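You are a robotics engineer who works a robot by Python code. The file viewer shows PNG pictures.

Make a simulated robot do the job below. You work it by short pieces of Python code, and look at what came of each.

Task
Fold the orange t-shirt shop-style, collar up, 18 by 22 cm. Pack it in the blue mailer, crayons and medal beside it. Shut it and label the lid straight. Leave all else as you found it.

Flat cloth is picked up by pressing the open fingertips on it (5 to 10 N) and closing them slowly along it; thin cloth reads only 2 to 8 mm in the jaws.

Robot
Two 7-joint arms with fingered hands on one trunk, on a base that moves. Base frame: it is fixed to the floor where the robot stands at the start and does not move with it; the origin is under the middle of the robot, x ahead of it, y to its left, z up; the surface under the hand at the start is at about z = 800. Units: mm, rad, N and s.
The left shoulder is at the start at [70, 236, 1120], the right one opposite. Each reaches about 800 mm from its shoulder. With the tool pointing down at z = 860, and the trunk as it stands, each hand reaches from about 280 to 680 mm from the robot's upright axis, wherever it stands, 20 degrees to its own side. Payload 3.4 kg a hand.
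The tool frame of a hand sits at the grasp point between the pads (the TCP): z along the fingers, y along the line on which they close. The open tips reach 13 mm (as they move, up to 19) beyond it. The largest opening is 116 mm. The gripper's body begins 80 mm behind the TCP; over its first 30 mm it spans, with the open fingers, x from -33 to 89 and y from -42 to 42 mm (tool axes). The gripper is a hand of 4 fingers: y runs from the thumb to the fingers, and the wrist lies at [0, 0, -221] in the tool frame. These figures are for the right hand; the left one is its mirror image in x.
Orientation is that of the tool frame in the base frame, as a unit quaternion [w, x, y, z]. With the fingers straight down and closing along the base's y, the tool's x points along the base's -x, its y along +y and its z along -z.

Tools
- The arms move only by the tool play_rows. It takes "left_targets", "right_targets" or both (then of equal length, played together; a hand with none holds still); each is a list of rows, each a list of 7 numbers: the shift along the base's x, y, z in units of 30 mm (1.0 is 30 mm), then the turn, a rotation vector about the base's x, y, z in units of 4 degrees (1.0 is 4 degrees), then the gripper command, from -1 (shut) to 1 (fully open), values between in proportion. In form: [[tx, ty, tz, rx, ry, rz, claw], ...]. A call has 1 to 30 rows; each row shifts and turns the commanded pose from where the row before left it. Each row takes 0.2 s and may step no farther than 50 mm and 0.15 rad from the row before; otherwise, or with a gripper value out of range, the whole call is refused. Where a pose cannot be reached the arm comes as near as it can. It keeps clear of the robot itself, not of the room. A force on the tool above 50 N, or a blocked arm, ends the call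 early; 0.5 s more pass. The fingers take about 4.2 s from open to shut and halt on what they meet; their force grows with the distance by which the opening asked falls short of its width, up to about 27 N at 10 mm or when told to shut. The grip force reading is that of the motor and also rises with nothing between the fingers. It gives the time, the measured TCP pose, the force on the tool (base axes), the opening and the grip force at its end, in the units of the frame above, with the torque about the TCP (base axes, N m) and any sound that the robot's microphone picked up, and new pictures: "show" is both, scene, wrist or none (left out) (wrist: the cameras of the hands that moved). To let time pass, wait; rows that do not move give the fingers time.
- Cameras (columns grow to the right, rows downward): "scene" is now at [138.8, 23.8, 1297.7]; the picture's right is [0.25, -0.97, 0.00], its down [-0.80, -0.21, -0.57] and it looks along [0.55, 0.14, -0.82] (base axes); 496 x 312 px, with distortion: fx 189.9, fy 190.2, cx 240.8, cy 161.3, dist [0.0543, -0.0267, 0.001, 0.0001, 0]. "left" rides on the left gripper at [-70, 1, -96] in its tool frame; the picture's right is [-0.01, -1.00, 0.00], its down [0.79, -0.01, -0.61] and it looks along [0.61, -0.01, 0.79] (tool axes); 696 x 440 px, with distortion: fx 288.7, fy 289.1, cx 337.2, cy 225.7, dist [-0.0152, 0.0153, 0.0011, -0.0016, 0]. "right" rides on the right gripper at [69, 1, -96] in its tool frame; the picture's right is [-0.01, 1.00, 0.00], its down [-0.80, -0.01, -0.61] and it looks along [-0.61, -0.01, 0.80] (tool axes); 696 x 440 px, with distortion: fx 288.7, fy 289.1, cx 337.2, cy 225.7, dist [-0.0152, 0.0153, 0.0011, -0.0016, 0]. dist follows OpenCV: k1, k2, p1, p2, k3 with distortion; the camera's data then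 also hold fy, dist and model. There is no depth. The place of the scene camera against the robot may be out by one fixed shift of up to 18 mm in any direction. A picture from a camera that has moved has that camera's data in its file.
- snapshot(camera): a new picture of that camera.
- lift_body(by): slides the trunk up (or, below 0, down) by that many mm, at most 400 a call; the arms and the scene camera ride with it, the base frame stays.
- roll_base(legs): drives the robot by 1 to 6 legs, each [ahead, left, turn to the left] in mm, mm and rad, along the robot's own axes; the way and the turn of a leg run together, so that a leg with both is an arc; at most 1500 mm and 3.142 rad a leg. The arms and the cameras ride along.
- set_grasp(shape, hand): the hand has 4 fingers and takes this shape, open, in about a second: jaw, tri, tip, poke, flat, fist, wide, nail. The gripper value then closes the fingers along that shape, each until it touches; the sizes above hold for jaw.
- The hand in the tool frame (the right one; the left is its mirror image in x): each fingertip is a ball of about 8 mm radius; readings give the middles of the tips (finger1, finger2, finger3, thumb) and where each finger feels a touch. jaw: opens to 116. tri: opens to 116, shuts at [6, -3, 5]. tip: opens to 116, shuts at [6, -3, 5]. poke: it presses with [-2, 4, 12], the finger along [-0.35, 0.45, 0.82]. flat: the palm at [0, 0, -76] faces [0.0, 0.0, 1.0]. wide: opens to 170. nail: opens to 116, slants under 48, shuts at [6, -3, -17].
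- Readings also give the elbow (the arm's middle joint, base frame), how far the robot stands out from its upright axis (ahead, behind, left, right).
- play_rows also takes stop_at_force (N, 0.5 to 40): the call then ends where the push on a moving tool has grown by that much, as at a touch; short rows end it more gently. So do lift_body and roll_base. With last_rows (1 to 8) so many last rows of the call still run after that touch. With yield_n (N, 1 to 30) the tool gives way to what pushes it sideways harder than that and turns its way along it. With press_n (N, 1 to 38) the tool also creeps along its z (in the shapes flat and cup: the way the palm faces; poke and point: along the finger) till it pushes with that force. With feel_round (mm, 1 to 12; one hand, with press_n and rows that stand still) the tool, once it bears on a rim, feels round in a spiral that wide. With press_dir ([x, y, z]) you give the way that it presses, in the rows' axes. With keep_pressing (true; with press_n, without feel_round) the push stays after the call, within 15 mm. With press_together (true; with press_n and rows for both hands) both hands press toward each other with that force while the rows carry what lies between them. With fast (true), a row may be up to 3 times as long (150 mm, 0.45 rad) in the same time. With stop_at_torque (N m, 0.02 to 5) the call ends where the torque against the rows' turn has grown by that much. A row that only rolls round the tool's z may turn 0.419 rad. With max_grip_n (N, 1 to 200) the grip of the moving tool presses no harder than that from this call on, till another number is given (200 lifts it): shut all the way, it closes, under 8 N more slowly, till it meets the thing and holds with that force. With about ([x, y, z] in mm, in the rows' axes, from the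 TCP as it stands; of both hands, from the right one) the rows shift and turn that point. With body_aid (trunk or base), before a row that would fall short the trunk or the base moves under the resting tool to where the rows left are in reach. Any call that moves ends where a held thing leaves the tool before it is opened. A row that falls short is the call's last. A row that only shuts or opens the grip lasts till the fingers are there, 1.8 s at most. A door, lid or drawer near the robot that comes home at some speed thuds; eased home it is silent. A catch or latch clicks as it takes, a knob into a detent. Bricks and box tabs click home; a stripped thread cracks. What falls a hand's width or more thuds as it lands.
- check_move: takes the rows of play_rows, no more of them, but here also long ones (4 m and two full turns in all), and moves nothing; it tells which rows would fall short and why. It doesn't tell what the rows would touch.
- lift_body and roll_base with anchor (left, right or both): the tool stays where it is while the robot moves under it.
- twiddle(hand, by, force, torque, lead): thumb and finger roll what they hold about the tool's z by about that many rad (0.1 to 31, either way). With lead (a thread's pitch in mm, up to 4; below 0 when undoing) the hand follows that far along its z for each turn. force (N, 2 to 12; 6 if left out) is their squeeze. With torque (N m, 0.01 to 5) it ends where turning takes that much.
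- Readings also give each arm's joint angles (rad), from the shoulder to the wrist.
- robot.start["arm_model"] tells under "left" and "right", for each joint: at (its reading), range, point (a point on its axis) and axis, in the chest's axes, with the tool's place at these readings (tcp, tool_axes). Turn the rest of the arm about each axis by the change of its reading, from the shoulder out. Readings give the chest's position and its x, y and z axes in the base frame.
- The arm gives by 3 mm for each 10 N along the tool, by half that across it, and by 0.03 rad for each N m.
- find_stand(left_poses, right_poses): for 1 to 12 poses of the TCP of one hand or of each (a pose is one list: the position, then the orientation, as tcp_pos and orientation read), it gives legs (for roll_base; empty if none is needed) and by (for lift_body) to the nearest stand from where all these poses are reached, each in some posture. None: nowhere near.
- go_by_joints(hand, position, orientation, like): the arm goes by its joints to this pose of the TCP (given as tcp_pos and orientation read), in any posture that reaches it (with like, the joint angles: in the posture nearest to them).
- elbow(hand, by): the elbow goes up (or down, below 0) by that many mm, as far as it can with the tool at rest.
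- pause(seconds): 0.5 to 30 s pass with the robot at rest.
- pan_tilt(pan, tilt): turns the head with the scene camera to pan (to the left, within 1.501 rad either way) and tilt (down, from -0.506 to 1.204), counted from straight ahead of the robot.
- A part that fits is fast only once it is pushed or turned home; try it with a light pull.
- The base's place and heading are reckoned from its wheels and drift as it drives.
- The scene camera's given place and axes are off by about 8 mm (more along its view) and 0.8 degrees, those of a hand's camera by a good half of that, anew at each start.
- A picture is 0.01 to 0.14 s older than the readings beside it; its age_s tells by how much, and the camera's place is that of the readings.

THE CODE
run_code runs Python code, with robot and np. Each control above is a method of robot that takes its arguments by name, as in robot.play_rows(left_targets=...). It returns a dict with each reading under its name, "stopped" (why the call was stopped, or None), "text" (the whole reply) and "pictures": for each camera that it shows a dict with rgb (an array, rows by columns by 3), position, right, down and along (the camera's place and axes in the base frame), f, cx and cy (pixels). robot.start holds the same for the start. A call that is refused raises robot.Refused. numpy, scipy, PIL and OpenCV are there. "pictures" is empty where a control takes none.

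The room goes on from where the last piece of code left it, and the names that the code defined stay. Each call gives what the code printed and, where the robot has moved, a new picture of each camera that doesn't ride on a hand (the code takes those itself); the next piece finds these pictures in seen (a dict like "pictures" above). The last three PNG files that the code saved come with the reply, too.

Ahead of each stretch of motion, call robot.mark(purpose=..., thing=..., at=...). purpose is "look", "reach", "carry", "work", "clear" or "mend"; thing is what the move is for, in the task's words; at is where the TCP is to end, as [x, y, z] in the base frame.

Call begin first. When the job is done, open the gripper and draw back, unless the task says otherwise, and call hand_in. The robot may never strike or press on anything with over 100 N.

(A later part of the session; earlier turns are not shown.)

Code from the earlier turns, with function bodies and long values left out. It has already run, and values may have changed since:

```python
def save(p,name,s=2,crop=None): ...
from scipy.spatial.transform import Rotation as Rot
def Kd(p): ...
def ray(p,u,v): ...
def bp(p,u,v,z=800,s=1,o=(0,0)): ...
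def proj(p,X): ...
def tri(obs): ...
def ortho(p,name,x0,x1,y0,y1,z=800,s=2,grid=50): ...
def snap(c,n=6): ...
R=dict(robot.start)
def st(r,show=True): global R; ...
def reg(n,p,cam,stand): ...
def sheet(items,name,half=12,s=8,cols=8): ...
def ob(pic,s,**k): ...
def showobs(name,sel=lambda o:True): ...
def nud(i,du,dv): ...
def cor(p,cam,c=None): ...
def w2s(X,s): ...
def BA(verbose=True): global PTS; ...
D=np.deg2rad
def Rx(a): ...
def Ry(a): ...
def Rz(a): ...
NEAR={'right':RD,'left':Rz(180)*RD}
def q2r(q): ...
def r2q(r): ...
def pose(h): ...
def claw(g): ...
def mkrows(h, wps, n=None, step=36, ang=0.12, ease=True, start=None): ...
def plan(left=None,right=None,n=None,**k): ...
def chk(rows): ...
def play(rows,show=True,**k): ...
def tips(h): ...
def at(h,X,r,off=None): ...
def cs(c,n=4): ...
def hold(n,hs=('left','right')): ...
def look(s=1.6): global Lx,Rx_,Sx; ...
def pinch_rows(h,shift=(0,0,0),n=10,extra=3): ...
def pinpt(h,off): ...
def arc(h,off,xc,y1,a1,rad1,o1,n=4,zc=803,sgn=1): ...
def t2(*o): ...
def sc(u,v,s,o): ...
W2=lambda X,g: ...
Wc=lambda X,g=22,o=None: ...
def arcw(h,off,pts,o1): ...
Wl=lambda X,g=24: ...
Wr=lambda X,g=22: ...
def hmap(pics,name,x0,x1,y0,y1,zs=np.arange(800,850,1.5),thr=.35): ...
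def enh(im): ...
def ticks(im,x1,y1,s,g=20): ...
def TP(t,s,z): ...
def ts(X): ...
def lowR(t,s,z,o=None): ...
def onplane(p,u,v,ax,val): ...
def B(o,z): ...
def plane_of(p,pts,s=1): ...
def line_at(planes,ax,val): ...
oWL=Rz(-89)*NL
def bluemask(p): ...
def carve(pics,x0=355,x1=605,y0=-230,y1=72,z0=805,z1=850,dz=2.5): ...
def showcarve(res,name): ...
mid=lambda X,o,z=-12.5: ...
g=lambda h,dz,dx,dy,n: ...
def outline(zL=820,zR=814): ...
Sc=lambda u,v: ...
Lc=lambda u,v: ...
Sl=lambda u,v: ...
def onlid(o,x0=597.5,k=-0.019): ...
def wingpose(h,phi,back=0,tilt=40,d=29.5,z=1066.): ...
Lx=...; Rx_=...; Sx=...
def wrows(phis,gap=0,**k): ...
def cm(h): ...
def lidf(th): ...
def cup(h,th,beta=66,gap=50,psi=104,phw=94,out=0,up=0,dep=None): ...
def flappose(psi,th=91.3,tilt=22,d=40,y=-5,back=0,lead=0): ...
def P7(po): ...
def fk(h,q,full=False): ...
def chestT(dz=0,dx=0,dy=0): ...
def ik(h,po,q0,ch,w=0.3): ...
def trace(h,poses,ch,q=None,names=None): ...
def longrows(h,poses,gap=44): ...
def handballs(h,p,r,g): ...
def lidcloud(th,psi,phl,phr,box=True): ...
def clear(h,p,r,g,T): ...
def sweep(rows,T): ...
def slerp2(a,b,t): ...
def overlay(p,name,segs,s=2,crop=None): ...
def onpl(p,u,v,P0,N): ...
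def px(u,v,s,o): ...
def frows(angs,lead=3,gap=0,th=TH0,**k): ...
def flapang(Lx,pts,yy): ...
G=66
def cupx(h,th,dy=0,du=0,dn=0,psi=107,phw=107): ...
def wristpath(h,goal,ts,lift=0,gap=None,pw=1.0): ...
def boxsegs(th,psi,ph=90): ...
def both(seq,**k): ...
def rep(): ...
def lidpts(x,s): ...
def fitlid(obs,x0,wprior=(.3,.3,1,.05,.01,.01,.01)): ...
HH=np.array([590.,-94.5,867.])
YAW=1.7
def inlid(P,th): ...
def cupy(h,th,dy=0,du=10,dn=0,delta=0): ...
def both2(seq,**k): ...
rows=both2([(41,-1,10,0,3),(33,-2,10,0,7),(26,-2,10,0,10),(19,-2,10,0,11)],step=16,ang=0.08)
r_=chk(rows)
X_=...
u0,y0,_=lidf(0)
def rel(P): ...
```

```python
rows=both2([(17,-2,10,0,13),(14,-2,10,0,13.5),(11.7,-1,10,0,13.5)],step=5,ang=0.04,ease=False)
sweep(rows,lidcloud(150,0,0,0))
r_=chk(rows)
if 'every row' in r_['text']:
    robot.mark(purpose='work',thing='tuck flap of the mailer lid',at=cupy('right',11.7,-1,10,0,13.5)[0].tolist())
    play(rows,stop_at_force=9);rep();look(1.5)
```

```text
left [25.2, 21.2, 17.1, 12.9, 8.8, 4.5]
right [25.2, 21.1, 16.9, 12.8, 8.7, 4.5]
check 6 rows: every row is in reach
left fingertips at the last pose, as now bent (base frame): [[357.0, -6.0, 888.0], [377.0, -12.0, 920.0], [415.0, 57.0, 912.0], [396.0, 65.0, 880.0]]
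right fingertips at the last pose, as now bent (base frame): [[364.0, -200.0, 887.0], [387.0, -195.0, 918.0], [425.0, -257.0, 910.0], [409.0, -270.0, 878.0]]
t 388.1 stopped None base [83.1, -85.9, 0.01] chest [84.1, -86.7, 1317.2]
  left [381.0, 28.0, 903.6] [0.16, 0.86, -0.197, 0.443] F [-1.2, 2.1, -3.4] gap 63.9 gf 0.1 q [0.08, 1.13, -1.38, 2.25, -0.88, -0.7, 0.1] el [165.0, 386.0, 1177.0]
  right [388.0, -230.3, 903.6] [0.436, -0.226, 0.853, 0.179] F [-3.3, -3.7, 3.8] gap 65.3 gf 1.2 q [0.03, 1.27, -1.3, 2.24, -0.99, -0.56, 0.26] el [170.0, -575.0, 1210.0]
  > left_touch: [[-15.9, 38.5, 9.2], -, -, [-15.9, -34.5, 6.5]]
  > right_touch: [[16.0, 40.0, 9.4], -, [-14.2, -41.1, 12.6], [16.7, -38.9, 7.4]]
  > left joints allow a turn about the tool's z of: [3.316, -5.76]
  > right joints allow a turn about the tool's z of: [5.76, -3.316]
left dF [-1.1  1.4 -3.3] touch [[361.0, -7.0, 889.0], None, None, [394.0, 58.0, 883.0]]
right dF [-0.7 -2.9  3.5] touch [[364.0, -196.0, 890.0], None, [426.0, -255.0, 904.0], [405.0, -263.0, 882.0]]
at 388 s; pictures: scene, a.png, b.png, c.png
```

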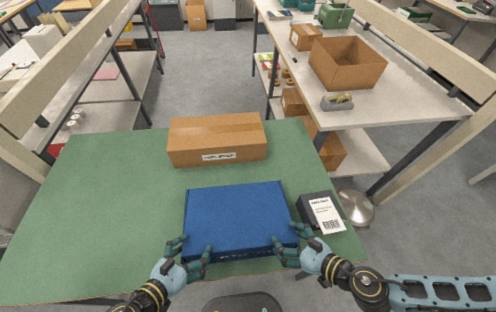

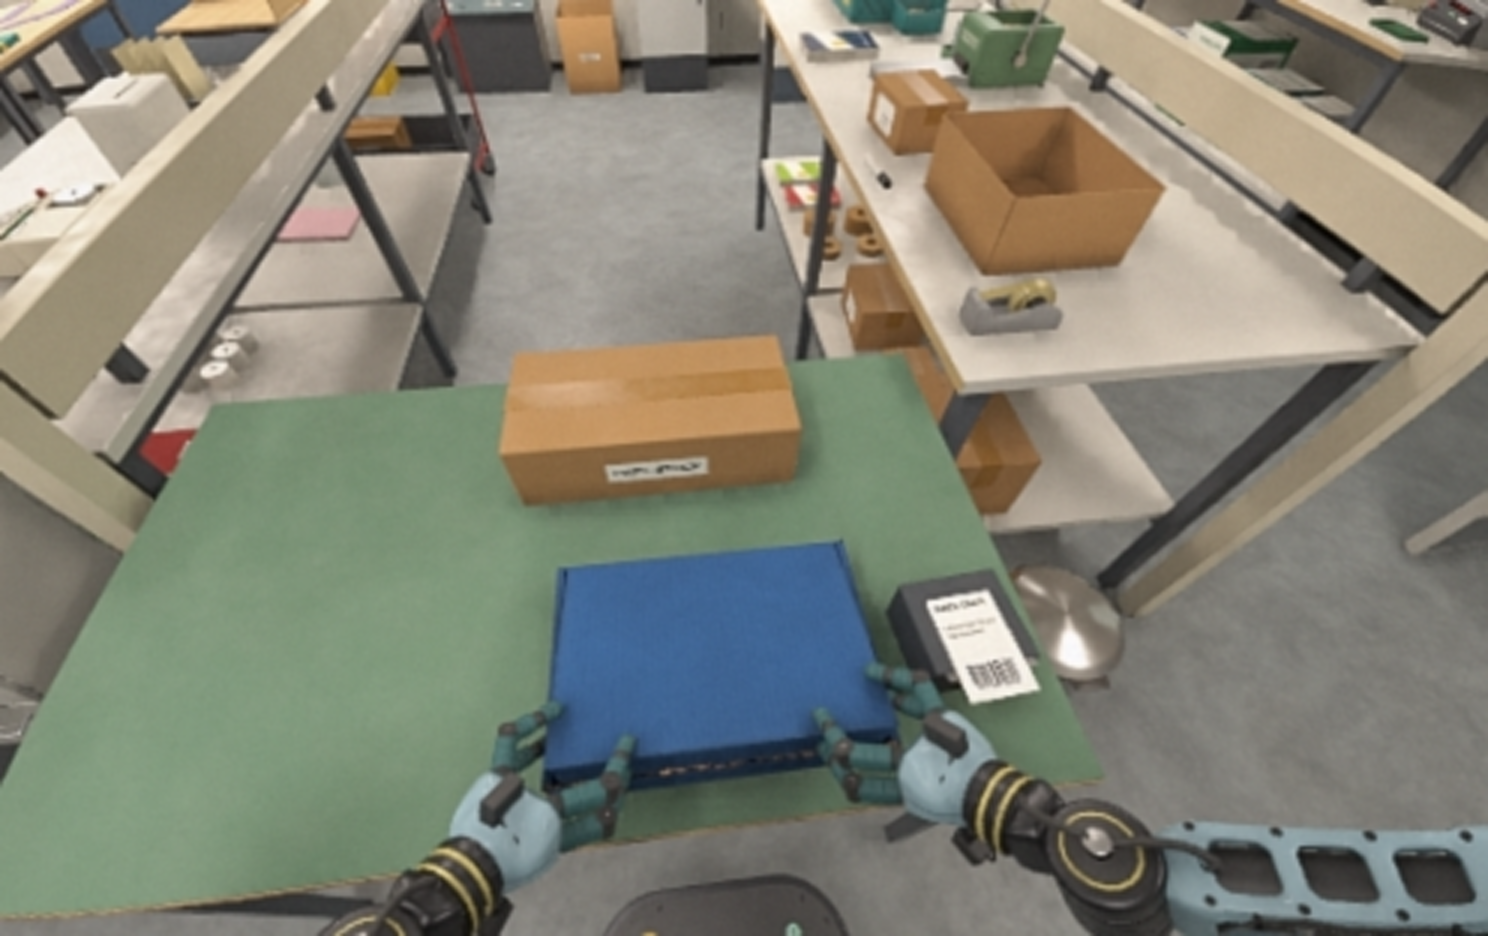

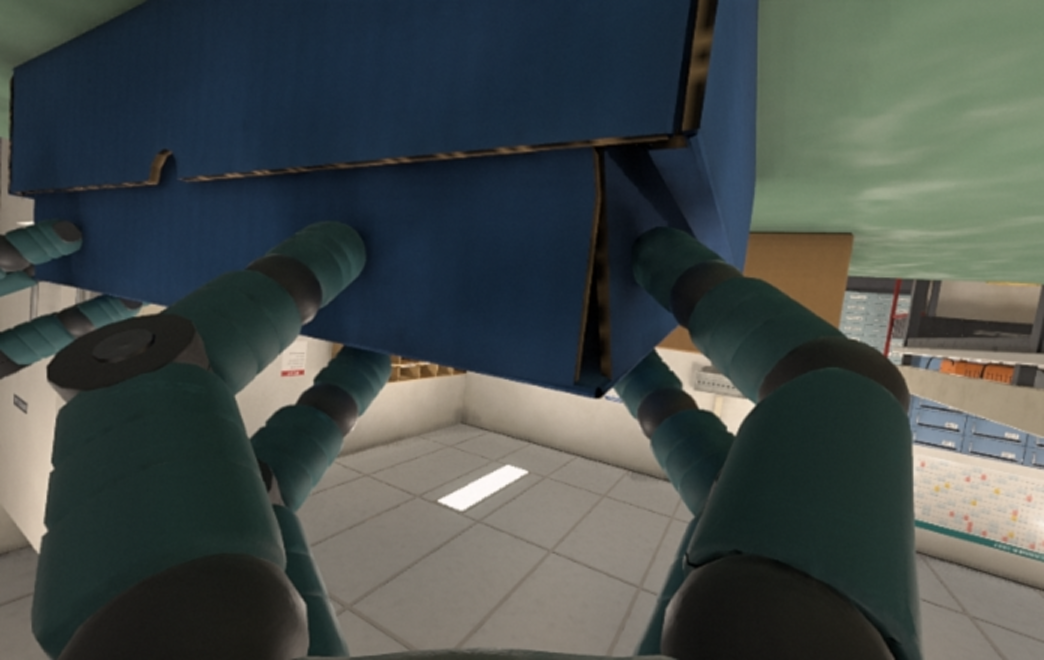

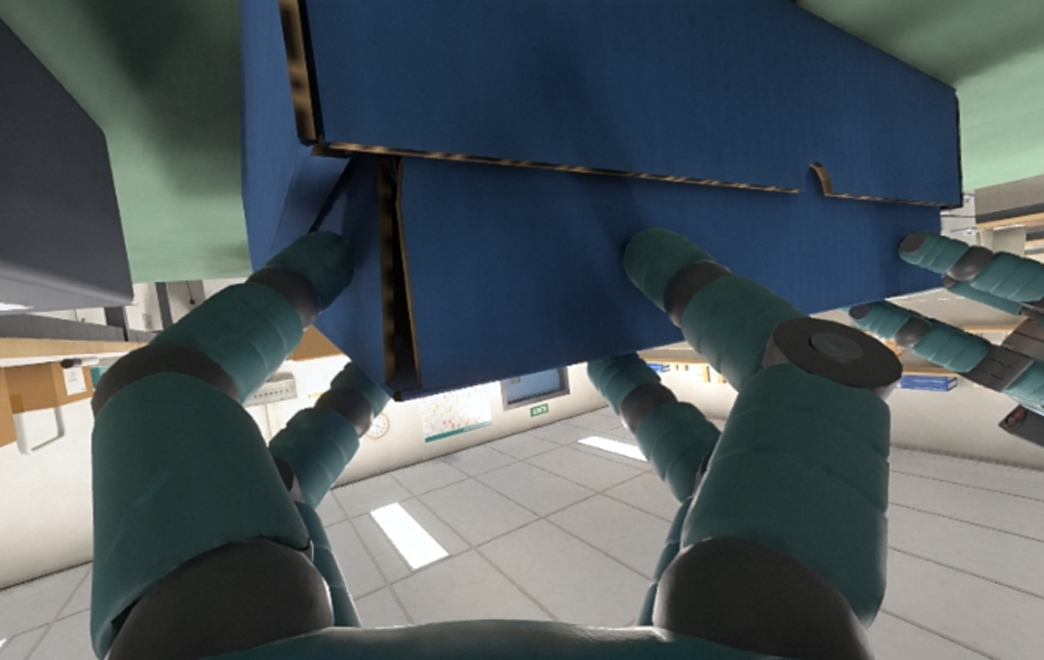

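```python
HH=np.array([593.5,-95.,867.])
TH1=11.3
def rollpose(h,db,th,base):
    P0,o0=base;sx=-19 if h=='right' else 19
    M0=P0+o0.apply([sx,0,5]);u,y,n=lidf(TH1)
    z0=o0.apply([0,0,1]);ax=np.cross(z0,-n);ax/=np.linalg.norm(ax)
    inw=z0-(z0@n)*n;inw/=np.linalg.norm(inw)
    o=Rot.from_rotvec(ax*D(db))*o0;M=M0+inw*7*D(db)
    Q=Rot.from_rotvec(y*D(th-TH1))
    M=HH+Q.apply(M-HH);o=Q*o
    return M-o.apply([sx,0,5]),o
B0={h:pose(h) for h in ('left','right')}
seq=[(12,11.3),(25,10.5),(40,8.5),(55,5.5),(68,3.2),(76,2.2)]
rows=plan(left=[(*rollpose('left',*a,B0['left']),G) for a in seq],right=[(*rollpose('right',*a,B0['right']),G) for a in seq],ang=0.11)
sweep(rows,lidcloud(150,0,0,0))
for h in ('left','right'):
    P,o=rollpose(h,76,2.2,B0[h]);print(np.round(o.apply([0,0,1]),2),inlid([P+o.apply([x,yy*(G/2+8),5]) for x in (-19,19) for yy in (-1,1)],2.2))
r_=chk(rows)
```

```text
left [6.2, 8.6, 10.6, 12.5, 13.9, 14.5, 14.7, 13.8, 13.4, 13.4, 14.4, 13.6]
right [6.0, 8.3, 10.3, 12.2, 13.8, 14.3, 14.5, 13.7, 13.3, 13.3, 14.4, 13.9]
[-0.19  0.09 -0.98] [[204.2 172.5  17. ]
 [246.5 102.3  17. ]
 [172.2 153.2  10.2]
 [214.5  83.   10.2]]
[-0.19 -0.1  -0.98] [[ 172.6 -152.7   10.1]
 [ 215.6  -82.9   10.1]
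 [ 204.4 -172.3   17. ]
 [ 247.4 -102.5   16.9]]
check 12 rows: every row is in reach
left fingertips at the last pose, as now bent (base frame): [[347.0, 0.0, 893.0], [380.0, -18.0, 885.0], [419.0, 52.0, 883.0], [388.0, 70.0, 890.0]]
right fingertips at the last pose, as now bent (base frame): [[355.0, -206.0, 891.0], [389.0, -190.0, 883.0], [428.0, -251.0, 883.0], [401.0, -277.0, 891.0]]
at 388 s; pictures: scene
```

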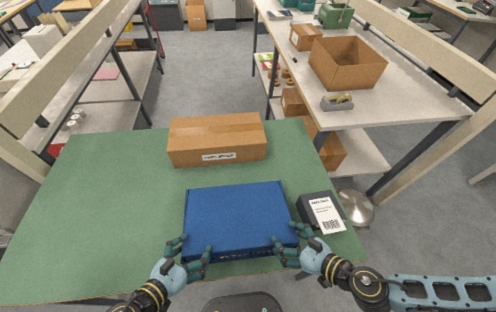

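```python
robot.mark(purpose='work',thing='mailer lid',at=rollpose('right',76,0,B0['right'])[0].tolist())
play(rows,stop_at_force=15);rep();look(1.5)
```

```text
t 391.0 stopped stopped in row 12 (right hand): the held thing left the tool; the commanded pose is now the measured one base [83.1, -85.9, 0.01] chest [86.5, -87.1, 1317.2]
  left [383.3, 25.7, 892.4] [-0.01, 0.963, -0.252, -0.09] F [0.9, 1.3, -0.1] gap 65.3 gf 0.0 q [0.72, 0.65, -1.37, 1.98, 0.97, -1.64, -0.81] el [309.0, 294.0, 1145.0]
  right [391.3, -229.4, 891.5] [-0.089, -0.282, 0.955, -0.021] F [1.3, -0.8, 2.3] gap 66.0 gf 0.0 q [0.74, 0.75, -1.39, 2.02, 0.99, -1.6, -0.9] el [310.0, -487.0, 1160.0]
  > right_touch: [-, [-23.2, 46.2, 13.6], -, -]
  > left joints allow a turn about the tool's z of: [2.269, -4.189]
  > right joints allow a turn about the tool's z of: [4.363, -2.269]
  > stopped in row 12 (right hand): the held thing left the tool; the commanded pose is now the measured one
Traceback (most recent call last):
  File "code162", line 2, in <module>
    play(rows,stop_at_force=15);rep();look(1.5)
                                ~~~^^
  File "code154", line 9, in rep
    p,r=pose(h);print(h,'dF',np.round(np.array(R[h+'_force'])-F0[h],1),'touch',[None if t is None or isinstance(t,str) else np.round(p+r.apply(np.array(t,float))).tolist() for t in R[h+'_touch']])
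                                                                                                                                                                                     ~^^^^^^^^^^^^
KeyError: 'left_touch'
at 391 s; pictures: scene
```

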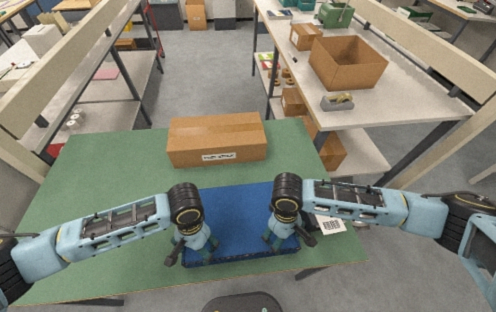

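```python
def rep():
    for h in ('left','right'):
        p,r=pose(h);print(h,'F',R[h+'_force'],'touch',[None if t is None or isinstance(t,str) else np.round(p+r.apply(np.array(t,float)),1).tolist() for t in R.get(h+'_touch',[])])
rep();print(tips('left'),tips('right'));look(1.5)
```

```text
left F [0.9, 1.3, -0.1] touch []
right F [1.3, -0.8, 2.3] touch [None, [383.2, -179.4, 874.4], None, None]
[[347.   -1.5 891.6]
 [379.7 -18.6 886. ]
 [418.5  52.1 883.7]
 [386.1  71.6 889.8]] [[ 352.7 -205.8  890.9]
 [ 383.4 -185.5  884.1]
 [ 428.4 -255.1  883.8]
 [ 396.8 -273.5  890. ]]
at 391 s; pictures: a.png, b.png, c.png
```

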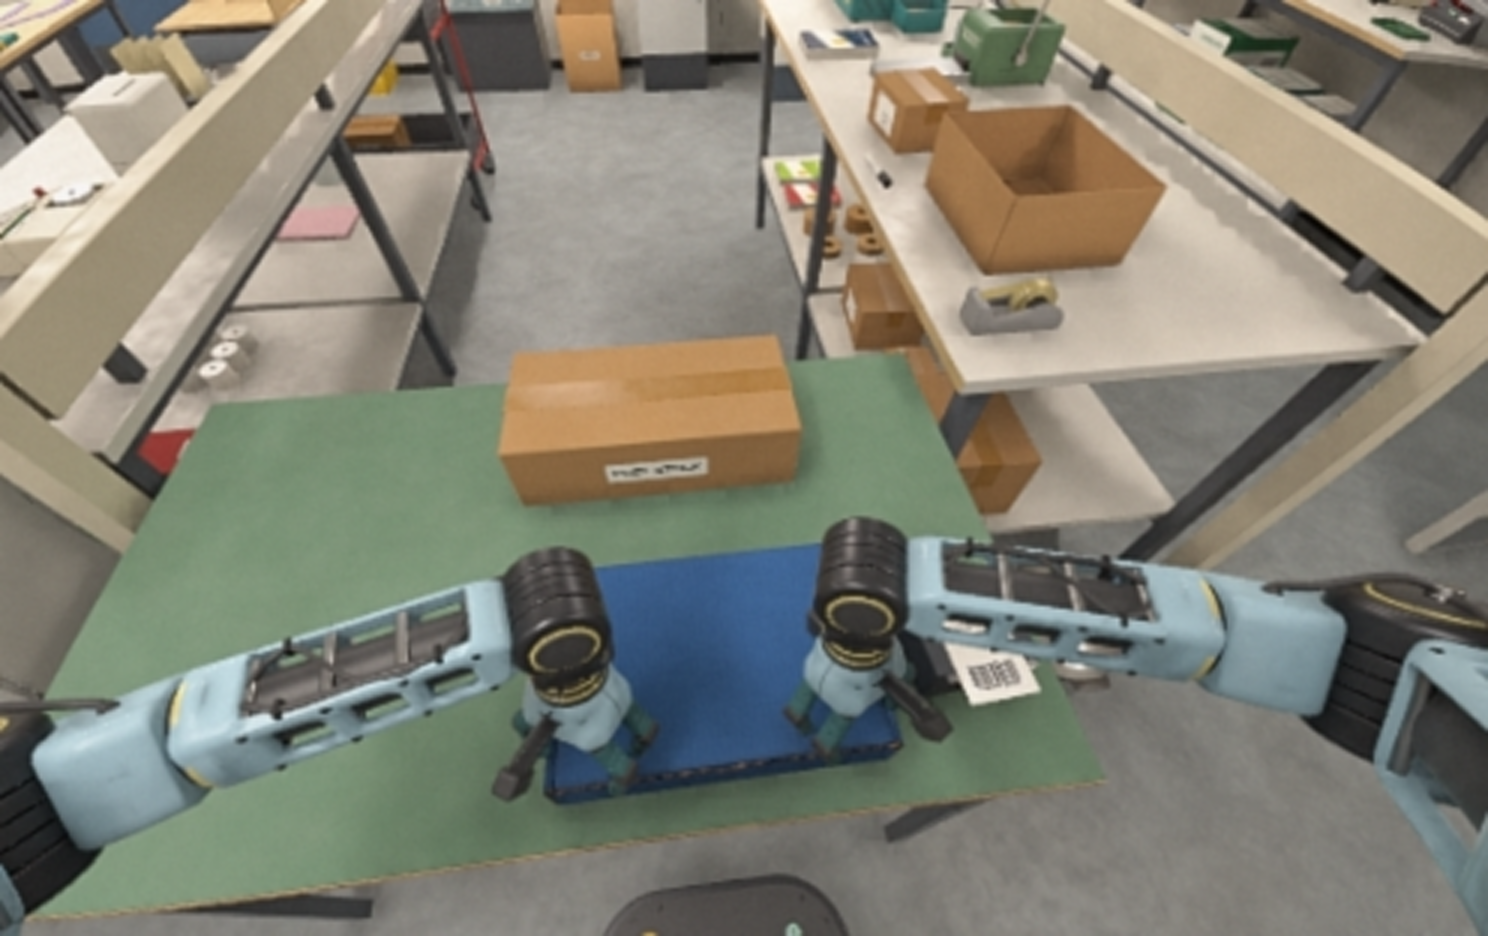

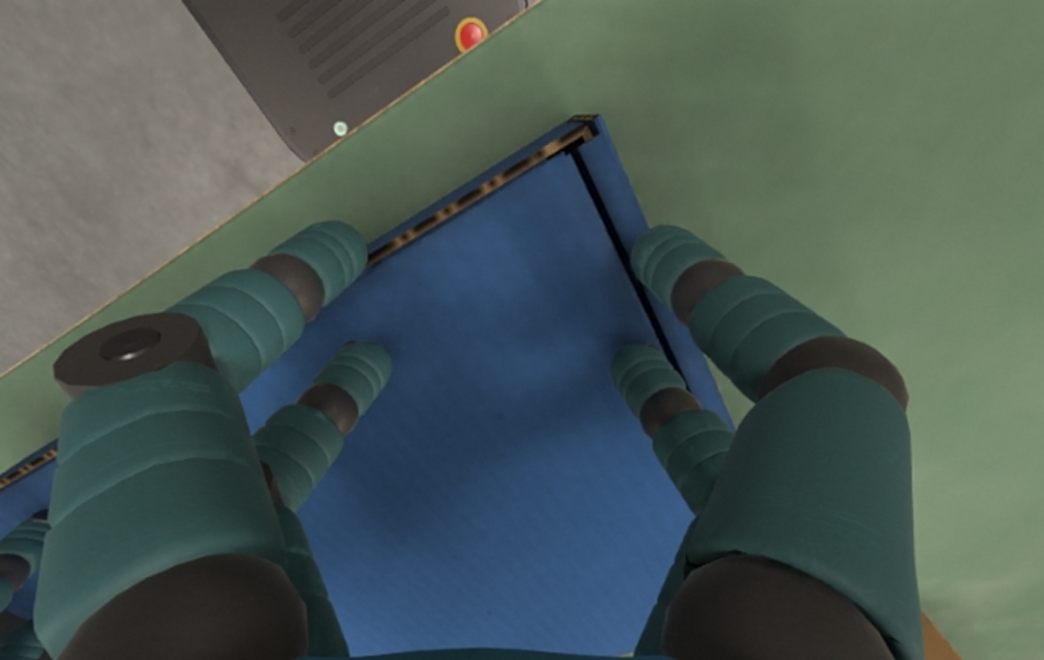

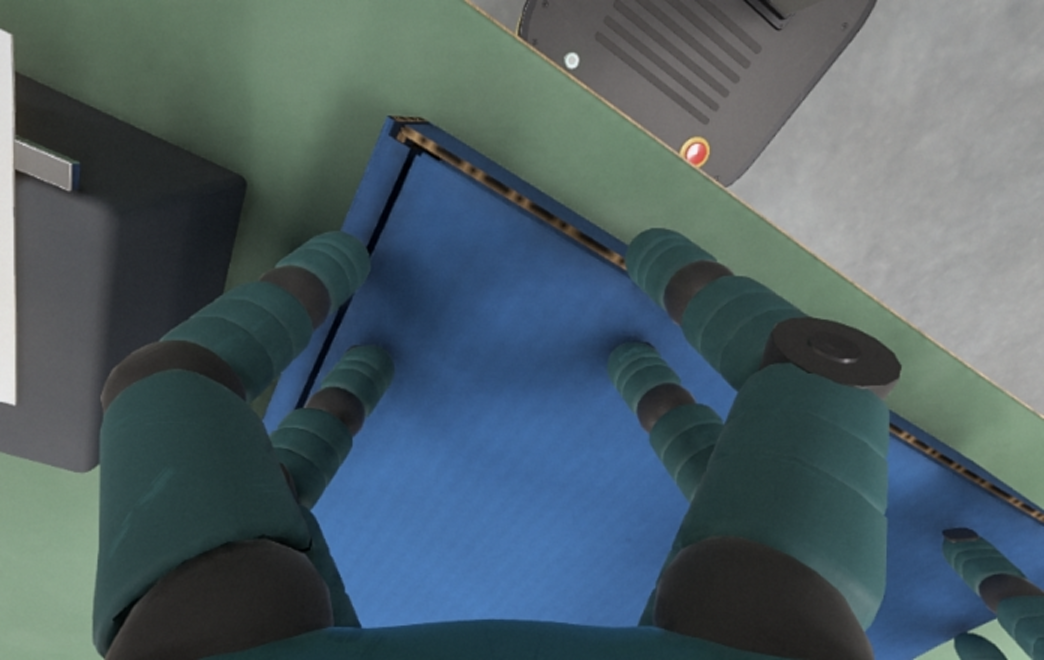

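```python
rows={h+'_targets':[[0,0,-2.2/30,0,0,0,claw(G)]]*6 for h in ('left','right')}
play(rows,stop_at_force=7);rep();print(tips('left'),tips('right'));look(1.5)
```

```text
t 393.0 stopped stopped in row 6 (right hand): the force on the tool changed by as much as was asked; the commanded pose now lies on the row's line, as far along as the tool got base [83.1, -85.9, 0.01] chest [85.3, -87.2, 1317.1]
  left [383.7, 25.4, 882.3] [-0.012, 0.964, -0.252, -0.089] F [0.5, 1.3, 3.8] gap 65.5 gf 0.0 q [0.71, 0.64, -1.38, 1.95, 0.95, -1.61, -0.82] el [308.0, 292.0, 1142.0]
  right [391.6, -228.9, 882.3] [-0.086, -0.281, 0.955, -0.026] F [-0.9, -2.2, 4.1] gap 66.2 gf 0.1 q [0.74, 0.74, -1.4, 1.99, 0.96, -1.59, -0.9] el [310.0, -484.0, 1156.0]
  > left_touch: [-, -, [23.2, -44.8, 13.1], -]
  > right_touch: [-, -, [-22.9, -44.7, 13.0], -]
  > left joints allow a turn about the tool's z of: [2.269, -4.363]
  > right joints allow a turn about the tool's z of: [4.538, -2.269]
  > stopped in row 6 (right hand): the force on the tool changed by as much as was asked; the commanded pose now lies on the row's line, as far along as the tool got
left F [0.5, 1.3, 3.8] touch [None, None, [423.3, 54.2, 864.3], None]
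right F [-0.9, -2.2, 4.1] touch [None, None, [432.8, -255.5, 865.5], None]
[[347.4  -1.8 881.3]
 [380.1 -18.9 875.8]
 [419.3  51.9 873.4]
 [386.5  71.3 879.8]] [[ 353.1 -205.3  881.1]
 [ 384.1 -184.9  873.5]
 [ 428.8 -254.7  875.1]
 [ 397.  -273.   881.2]]
at 393 s; pictures: scene, a.png, b.png, c.png
```

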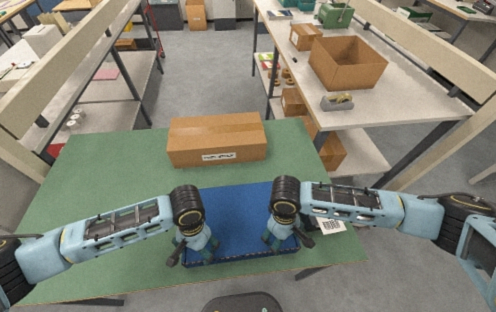

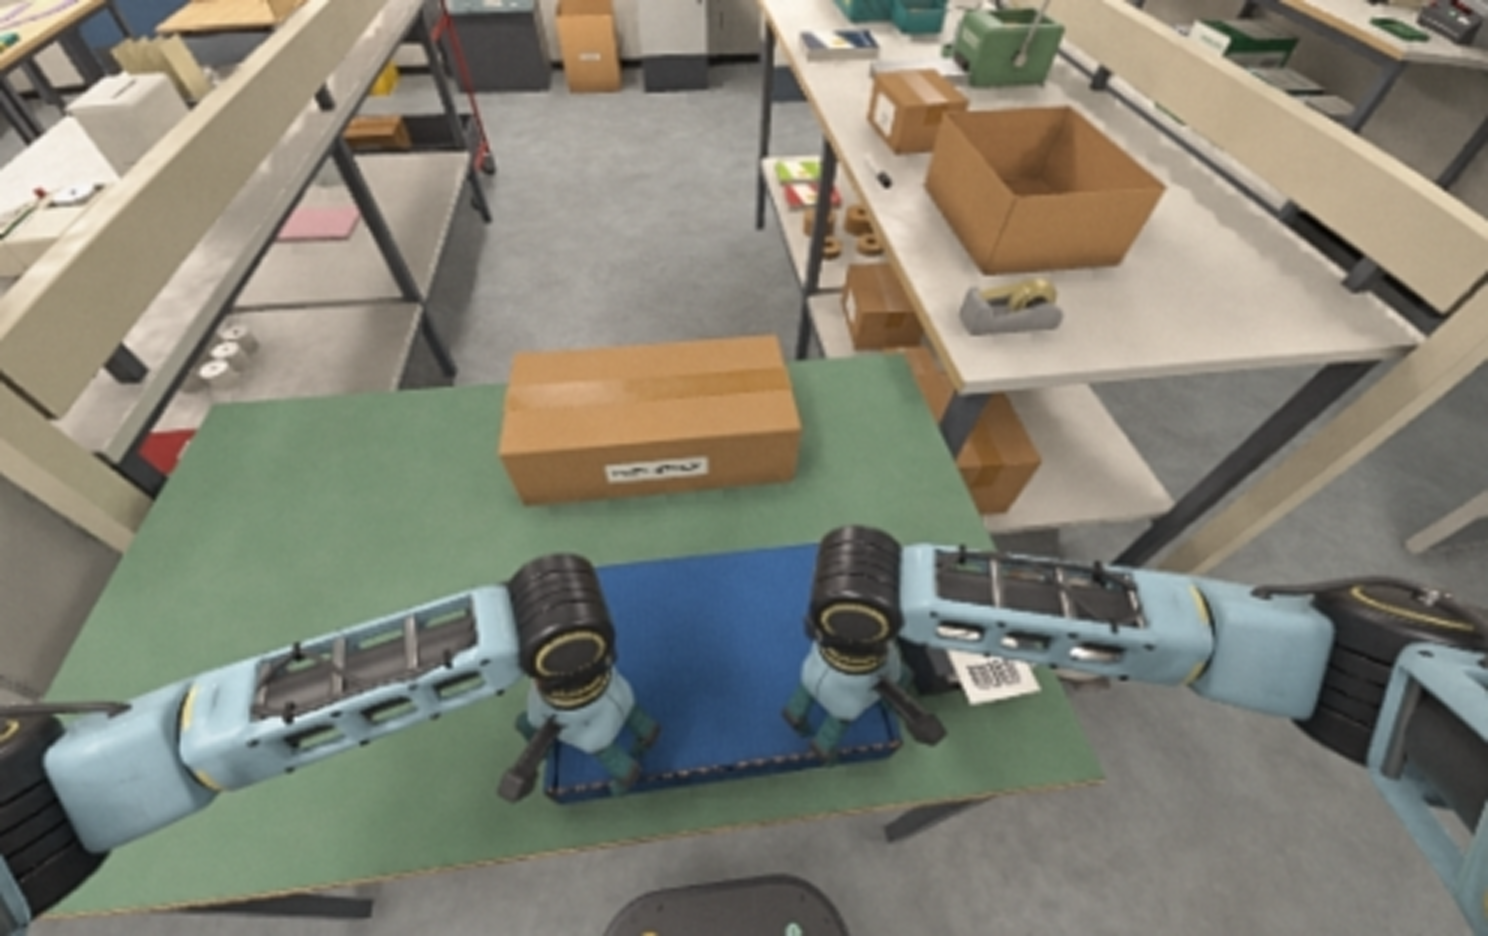

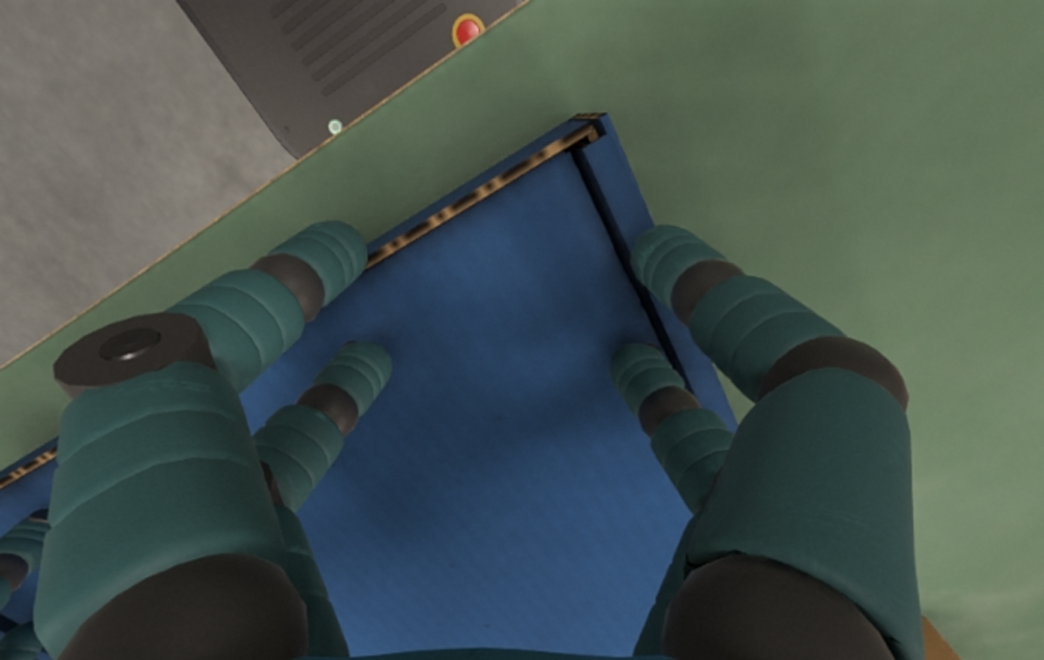

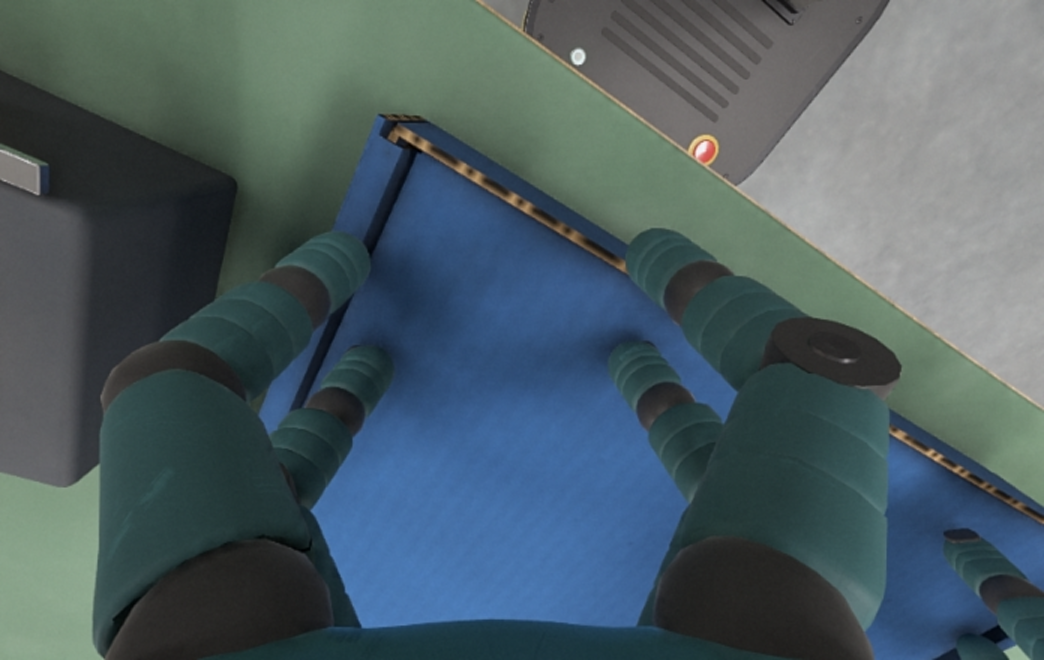

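```python
for z in (867,869):
    cl=bp(Lx,594,131,z,1.5);cr=bp(Rx_,396,132,z,1.5);print(z,cl,cr,np.degrees(np.arctan2(cr[0]-cl[0],cl[1]-cr[1])))
    print([bp(Lx,a,b,z,1.5).tolist() for a,b in ((580,137),(375,258),(20,472))],[bp(Rx_,a,b,z,1.5).tolist() for a,b in ((410,140),(620,263),(1030,514))])
LY=5.5
LN=np.array([393.1,-397.2,874.7])   # middle of the label's near edge
def labpose(back=0,tilt=10,d=15,dz=0):
    o=Rz(LY)*Ry(-(90-tilt))*Rz(90)*NEAR['right']
    return LN+Rz(LY).apply([d-back,0,dz])-o.apply([0,0,5]),o
print(labpose()[0],np.round(labpose()[1].as_matrix(),2),np.round(oWL.as_matrix(),2))
Tc=lidcloud(0,90,90,90)
aR=labpose(back=45);p,r=pose('right');pl,rl=pose('left');oL=Rz(YAW)*oWL
W=[(p+[-3,-4,26],slerp2(r,aR[1],.04),G),([362,-285,930],slerp2(r,aR[1],.4),55),([342,-360,912],slerp2(r,aR[1],.8),42),(*aR,36)]
WL=[(pl+[2,-2,28],slerp2(rl,oL,.04),G),([440,-15,965],slerp2(rl,oL,.5),45),([520,-72,992],oL,16)]
rows=plan(right=W,left=WL,ang=0.13)
sweep(rows,Tc);r_=chk(rows)
trace('right',[(np.array(w[0],float),w[1]) for w in W]+[labpose()],chestT())
```

```text
867 [353.4  68.  867. ] [ 362.9 -276.3  867. ] 1.580516512387571
[[353.0, 64.3, 867.0], [354.1, -0.6, 867.0], [358.5, -169.8, 867.0]] [[362.7, -272.4, 867.0], [360.0, -205.1, 867.0], [355.6, -1.4, 867.0]]
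869 [353.2  67.7 869. ] [ 362.6 -275.9  869. ] 1.5670722498726974
[[352.8, 64.1, 869.0], [353.9, 0.3, 869.0], [358.2, -166.1, 869.0]] [[362.5, -272.1, 869.0], [359.8, -205.9, 869.0], [355.4, -5.5, 869.0]]
[ 403.13  -396.234  875.568] [[ 0.1  -0.17  0.98]
 [-1.   -0.02  0.09]
 [-0.   -0.98 -0.17]] [[ 0.02 -1.    0.  ]
 [-1.   -0.02  0.  ]
 [-0.    0.   -1.  ]]
left [8.9, 26.5, 38.3, 48.7, 57.6, 65.5, 72.3, 78.5, 84.1, 89.5, 94.5, 99.2, 103.3, 106.8, 109.4, 110.5]
right [17.6, 26.6, 30.8, 33.3, 34.5, 34.9, 34.6, 31.9, 30.5, 32.9, 39.5, 45.5, 42.7, 36.4, 29.8, 23.2]
check 16 rows: every row is in reach
left fingertips at the last pose, as now bent (base frame): [[478.0, -54.0, 986.0], [481.0, -92.0, 987.0], [562.0, -88.0, 986.0], [560.0, -50.0, 986.0]]
right fingertips at the last pose, as now bent (base frame): [[358.0, -420.0, 834.0], [355.0, -382.0, 834.0], [370.0, -381.0, 914.0], [373.0, -418.0, 914.0]]
   0 [0.76, 0.77, -1.4, 2.1, 0.93, -1.65, -0.87] err 0.0 0.0 elbow [ 310. -492. 1164.] wrist [ 409. -206. 1127.]
   1 [0.72, 0.98, -1.78, 2.49, 0.09, -1.73, -0.88] err 0.0 0.0 elbow [ 268. -534. 1181.] wrist [ 261. -235. 1121.]
   2 [0.6, 1.18, -2.26, 2.22, -1.06, -1.59, -0.77] err 0.0 0.0 elbow [ 212. -568. 1204.] wrist [ 143. -345. 1009.]
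   3 [0.55, 1.06, -2.31, 1.75, -1.33, -1.66, -0.56] err 0.0 0.0 elbow [ 220. -552. 1178.] wrist [ 141. -422.  914.]
   4 [0.64, 1.06, -2.28, 1.75, -1.28, -1.55, -0.56] err 0.0 0.0 elbow [ 233. -551. 1184.] wrist [ 186. -417.  914.]
at 393 s; pictures: scene
```

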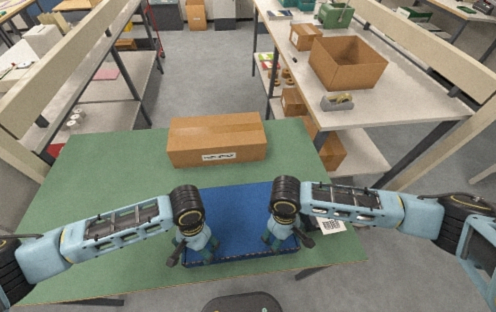

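```python
robot.mark(purpose='reach',thing='label',at=labpose()[0].tolist())
play(rows);rep();look(1.5)
```

```text
t 397.7 stopped None base [83.1, -85.9, 0.01] chest [86.1, -88.3, 1317.8]
  left [520.2, -70.7, 990.7] [0.001, 0.722, -0.692, -0.002] F [0.7, -0.2, -0.8] gap 16.1 gf 0.0 q [1.1, 0.3, -1.35, 1.61, 1.13, -1.65, -1.87] el [393.0, 208.0, 1201.0]
  right [359.2, -401.4, 875.2] [-0.472, 0.569, -0.517, 0.431] F [-3.7, 1.3, 0.7] gap 35.6 gf 0.1 q [0.41, 1.12, -2.13, 1.75, -1.4, -1.58, -0.58] el [201.0, -557.0, 1182.0]
  > left joints allow a turn about the tool's z of: [1.222, -5.236]
  > right joints allow a turn about the tool's z of: [3.491, -2.443]
left F [0.7, -0.2, -0.8] touch []
right F [-3.7, 1.3, 0.7] touch []
at 398 s; pictures: scene, a.png, b.png, c.png
```

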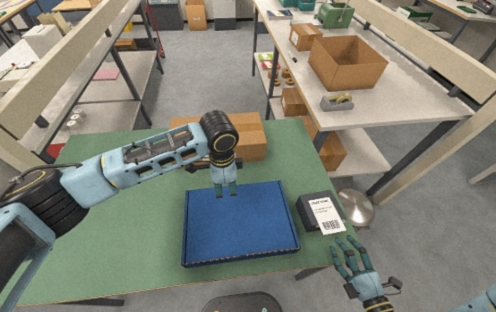

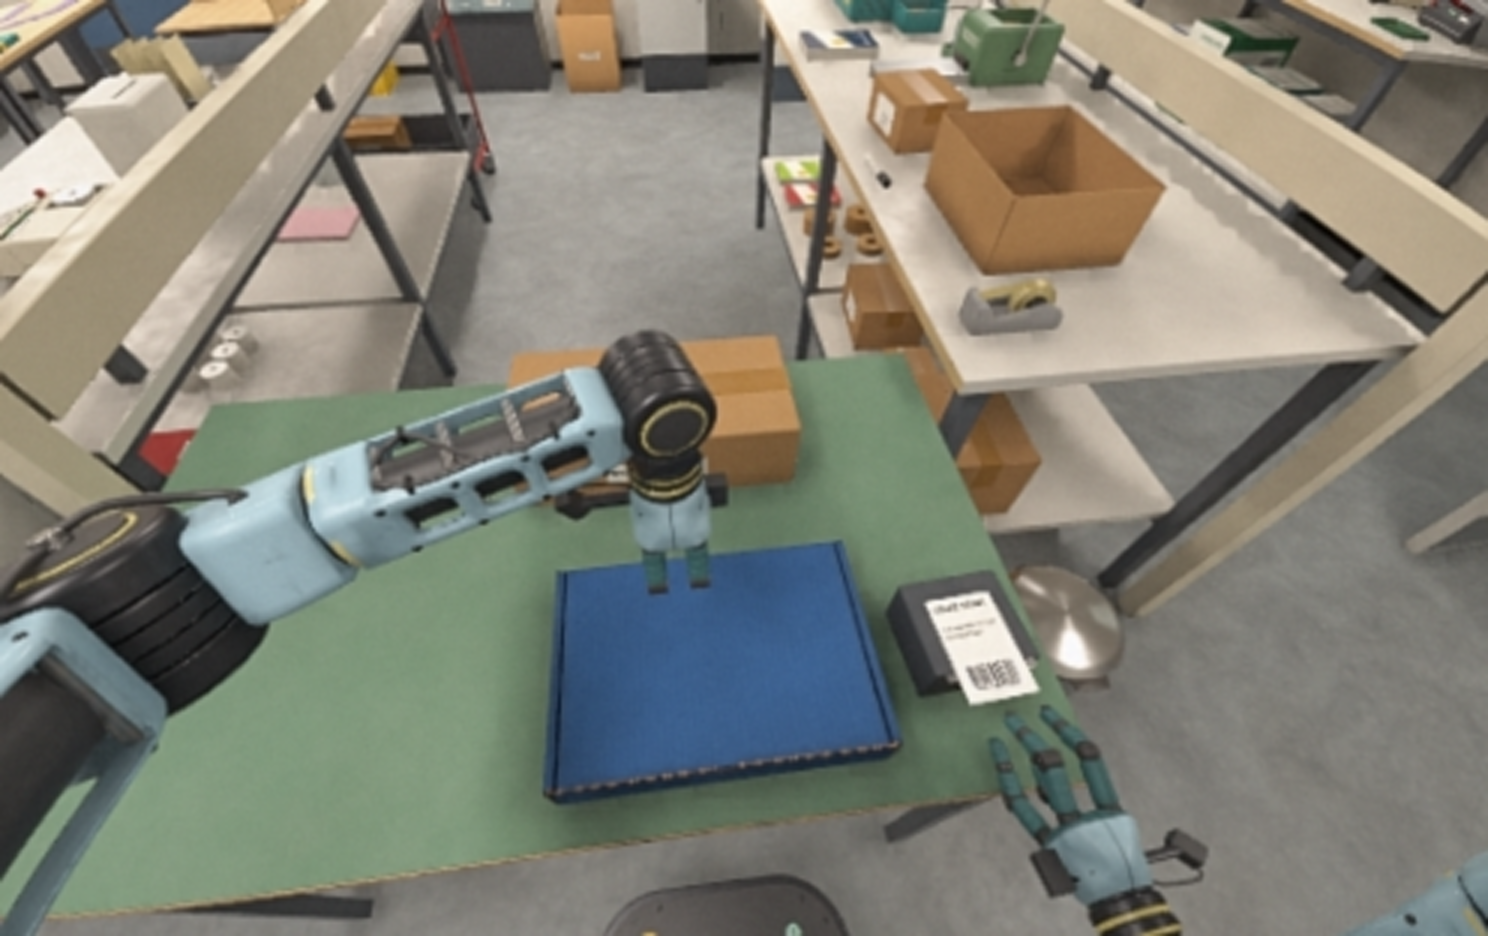

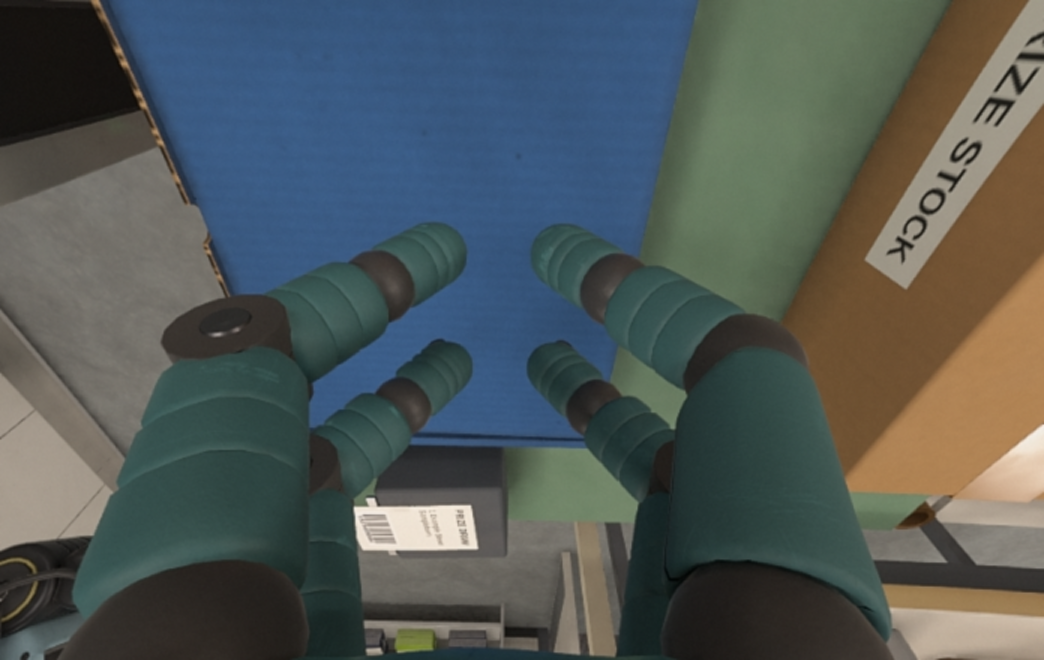

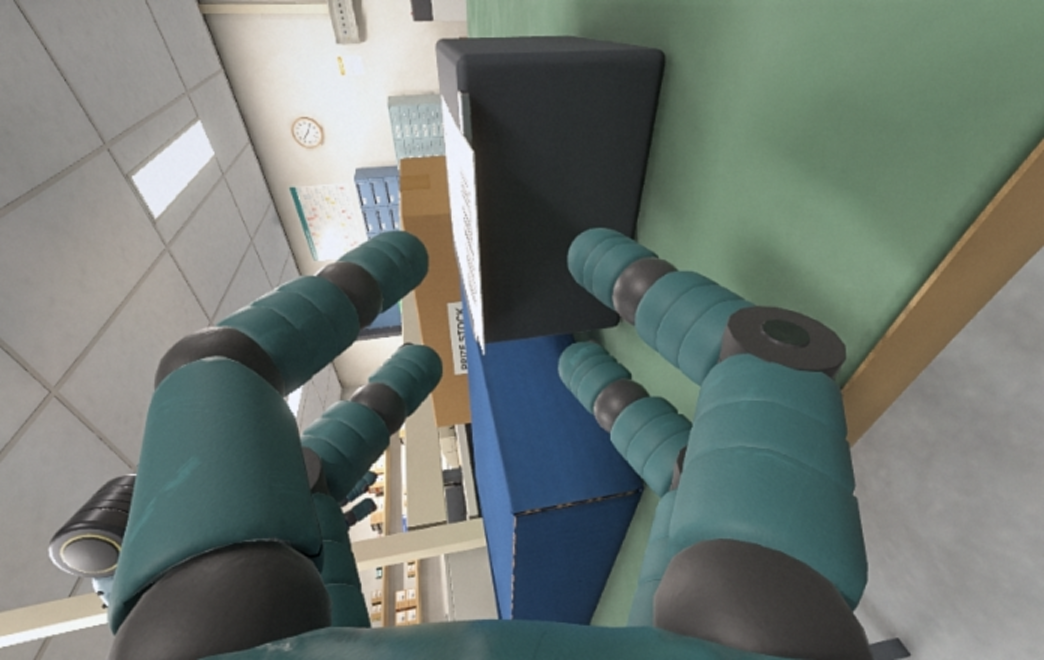

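```python
print('near right',tri([(Rx_,474,150,1.5),(Sx,1038,692,3)]))
print('near left',tri([(Rx_,484,353,1.5),(Sx,969,703,3)]))
print('far left',tri([(Lx,471,506,1.5),(Sx,925,600,3)]),'far right',tri([(Lx,478,549,1.5),(Sx,988,591,3),(Rx_,442,96,1.5)]))
print('bar right',tri([(Rx_,468,93,1.5),(Sx,1035,660,3)]), 'disp bottom', bp(Rx_,664,51,801.5,1.5),bp(Rx_,618,326,801.5,1.5))
save(Rx_,'c.png',4,(260,10,400,260));save(Sx,'a.png',8,(280,180,380,270))
```

```text
near right (array([ 395.8, -434.5,  874.5]), [1.7, 1.7])
near left (array([ 391. , -358.5,  875.4]), [1.2, 1.2])
far left (array([ 505.3, -348.6,  875.2]), [0.7, 0.7]) far right (array([ 511.2, -423.9,  875.4]), [1.2, 1.1, 0.8])
bar right (array([ 427.8, -444. ,  873. ]), [0.8, 0.8]) disp bottom [ 435.7 -451.8  801.5] [ 424.6 -333.2  801.5]
at 398 s; pictures: c.png, a.png
```

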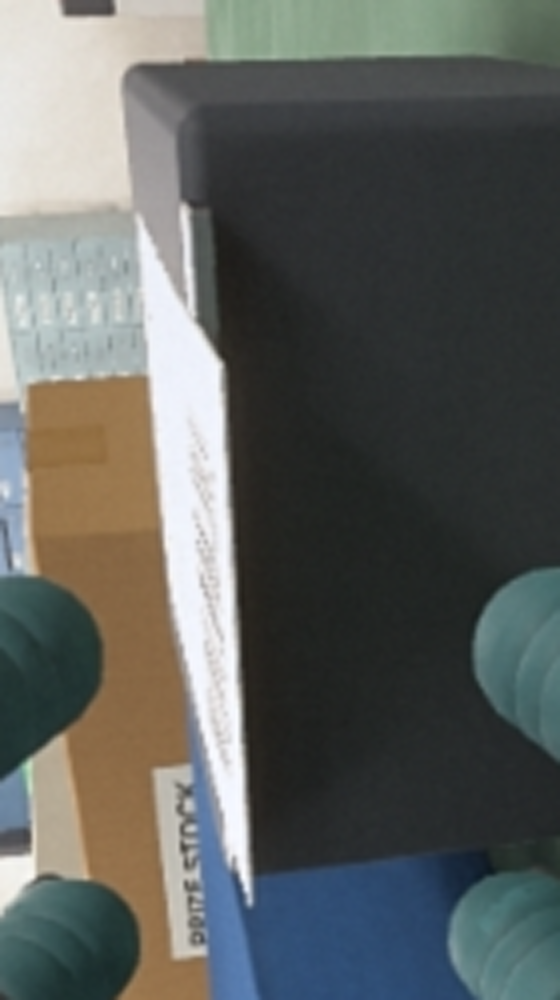

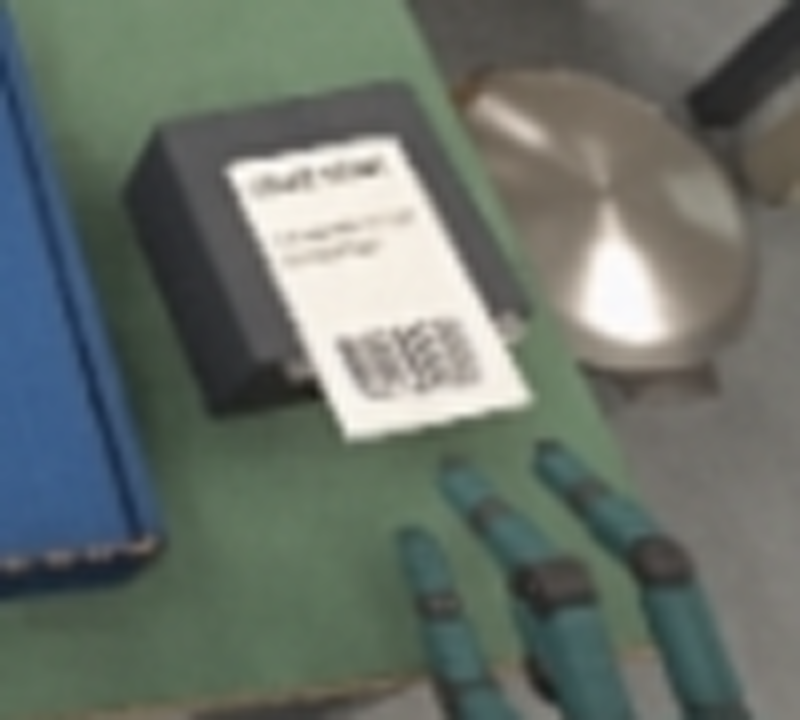

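```python
LN=np.array([393.4,-396.6,875.0]);LY=5.2
g=labpose(d=13)
rows=plan(right=[(*g,22)],n=4)
play(rows,show=False);print(pose('right')[0],g[0])
play({'right_targets':[[0,0,0,0,0,0,-1.0]]*2},max_grip_n=14);rep();look(1.5)
```

```text
[ 401.4 -395.3  875.6] [ 401.443 -395.868  875.868]
t 400.9 stopped None base [83.1, -85.9, 0.01] chest [86.4, -88.0, 1317.8]
  left [520.3, -70.5, 990.7] [0.001, 0.722, -0.692, -0.002] F [0.5, -0.3, -0.4] gap 16.1 gf 0.1 q [1.1, 0.3, -1.35, 1.61, 1.13, -1.65, -1.87] el [393.0, 208.0, 1201.0]
  right [402.2, -395.3, 876.0] [-0.475, 0.567, -0.514, 0.434] F [-0.3, 1.9, 3.9] gap 0.2 gf 14.2 q [0.47, 1.11, -2.07, 1.75, -1.36, -1.49, -0.59] el [212.0, -556.0, 1184.0]
  > right_touch: [[18.7, 0.1, 2.0], [-18.3, -0.5, 1.8], [-18.4, -1.4, 4.5], [19.2, -1.6, 5.3]]
  > right joints allow a turn about the tool's z of: [3.491, -2.443]
left F [0.5, -0.3, -0.4] touch []
right F [-0.3, 1.9, 3.9] touch [[405.9, -413.7, 875.6], [402.3, -376.9, 876.1], [405.1, -376.5, 876.5], [409.5, -413.9, 876.7]]
at 401 s; pictures: scene, a.png, b.png, c.png
```

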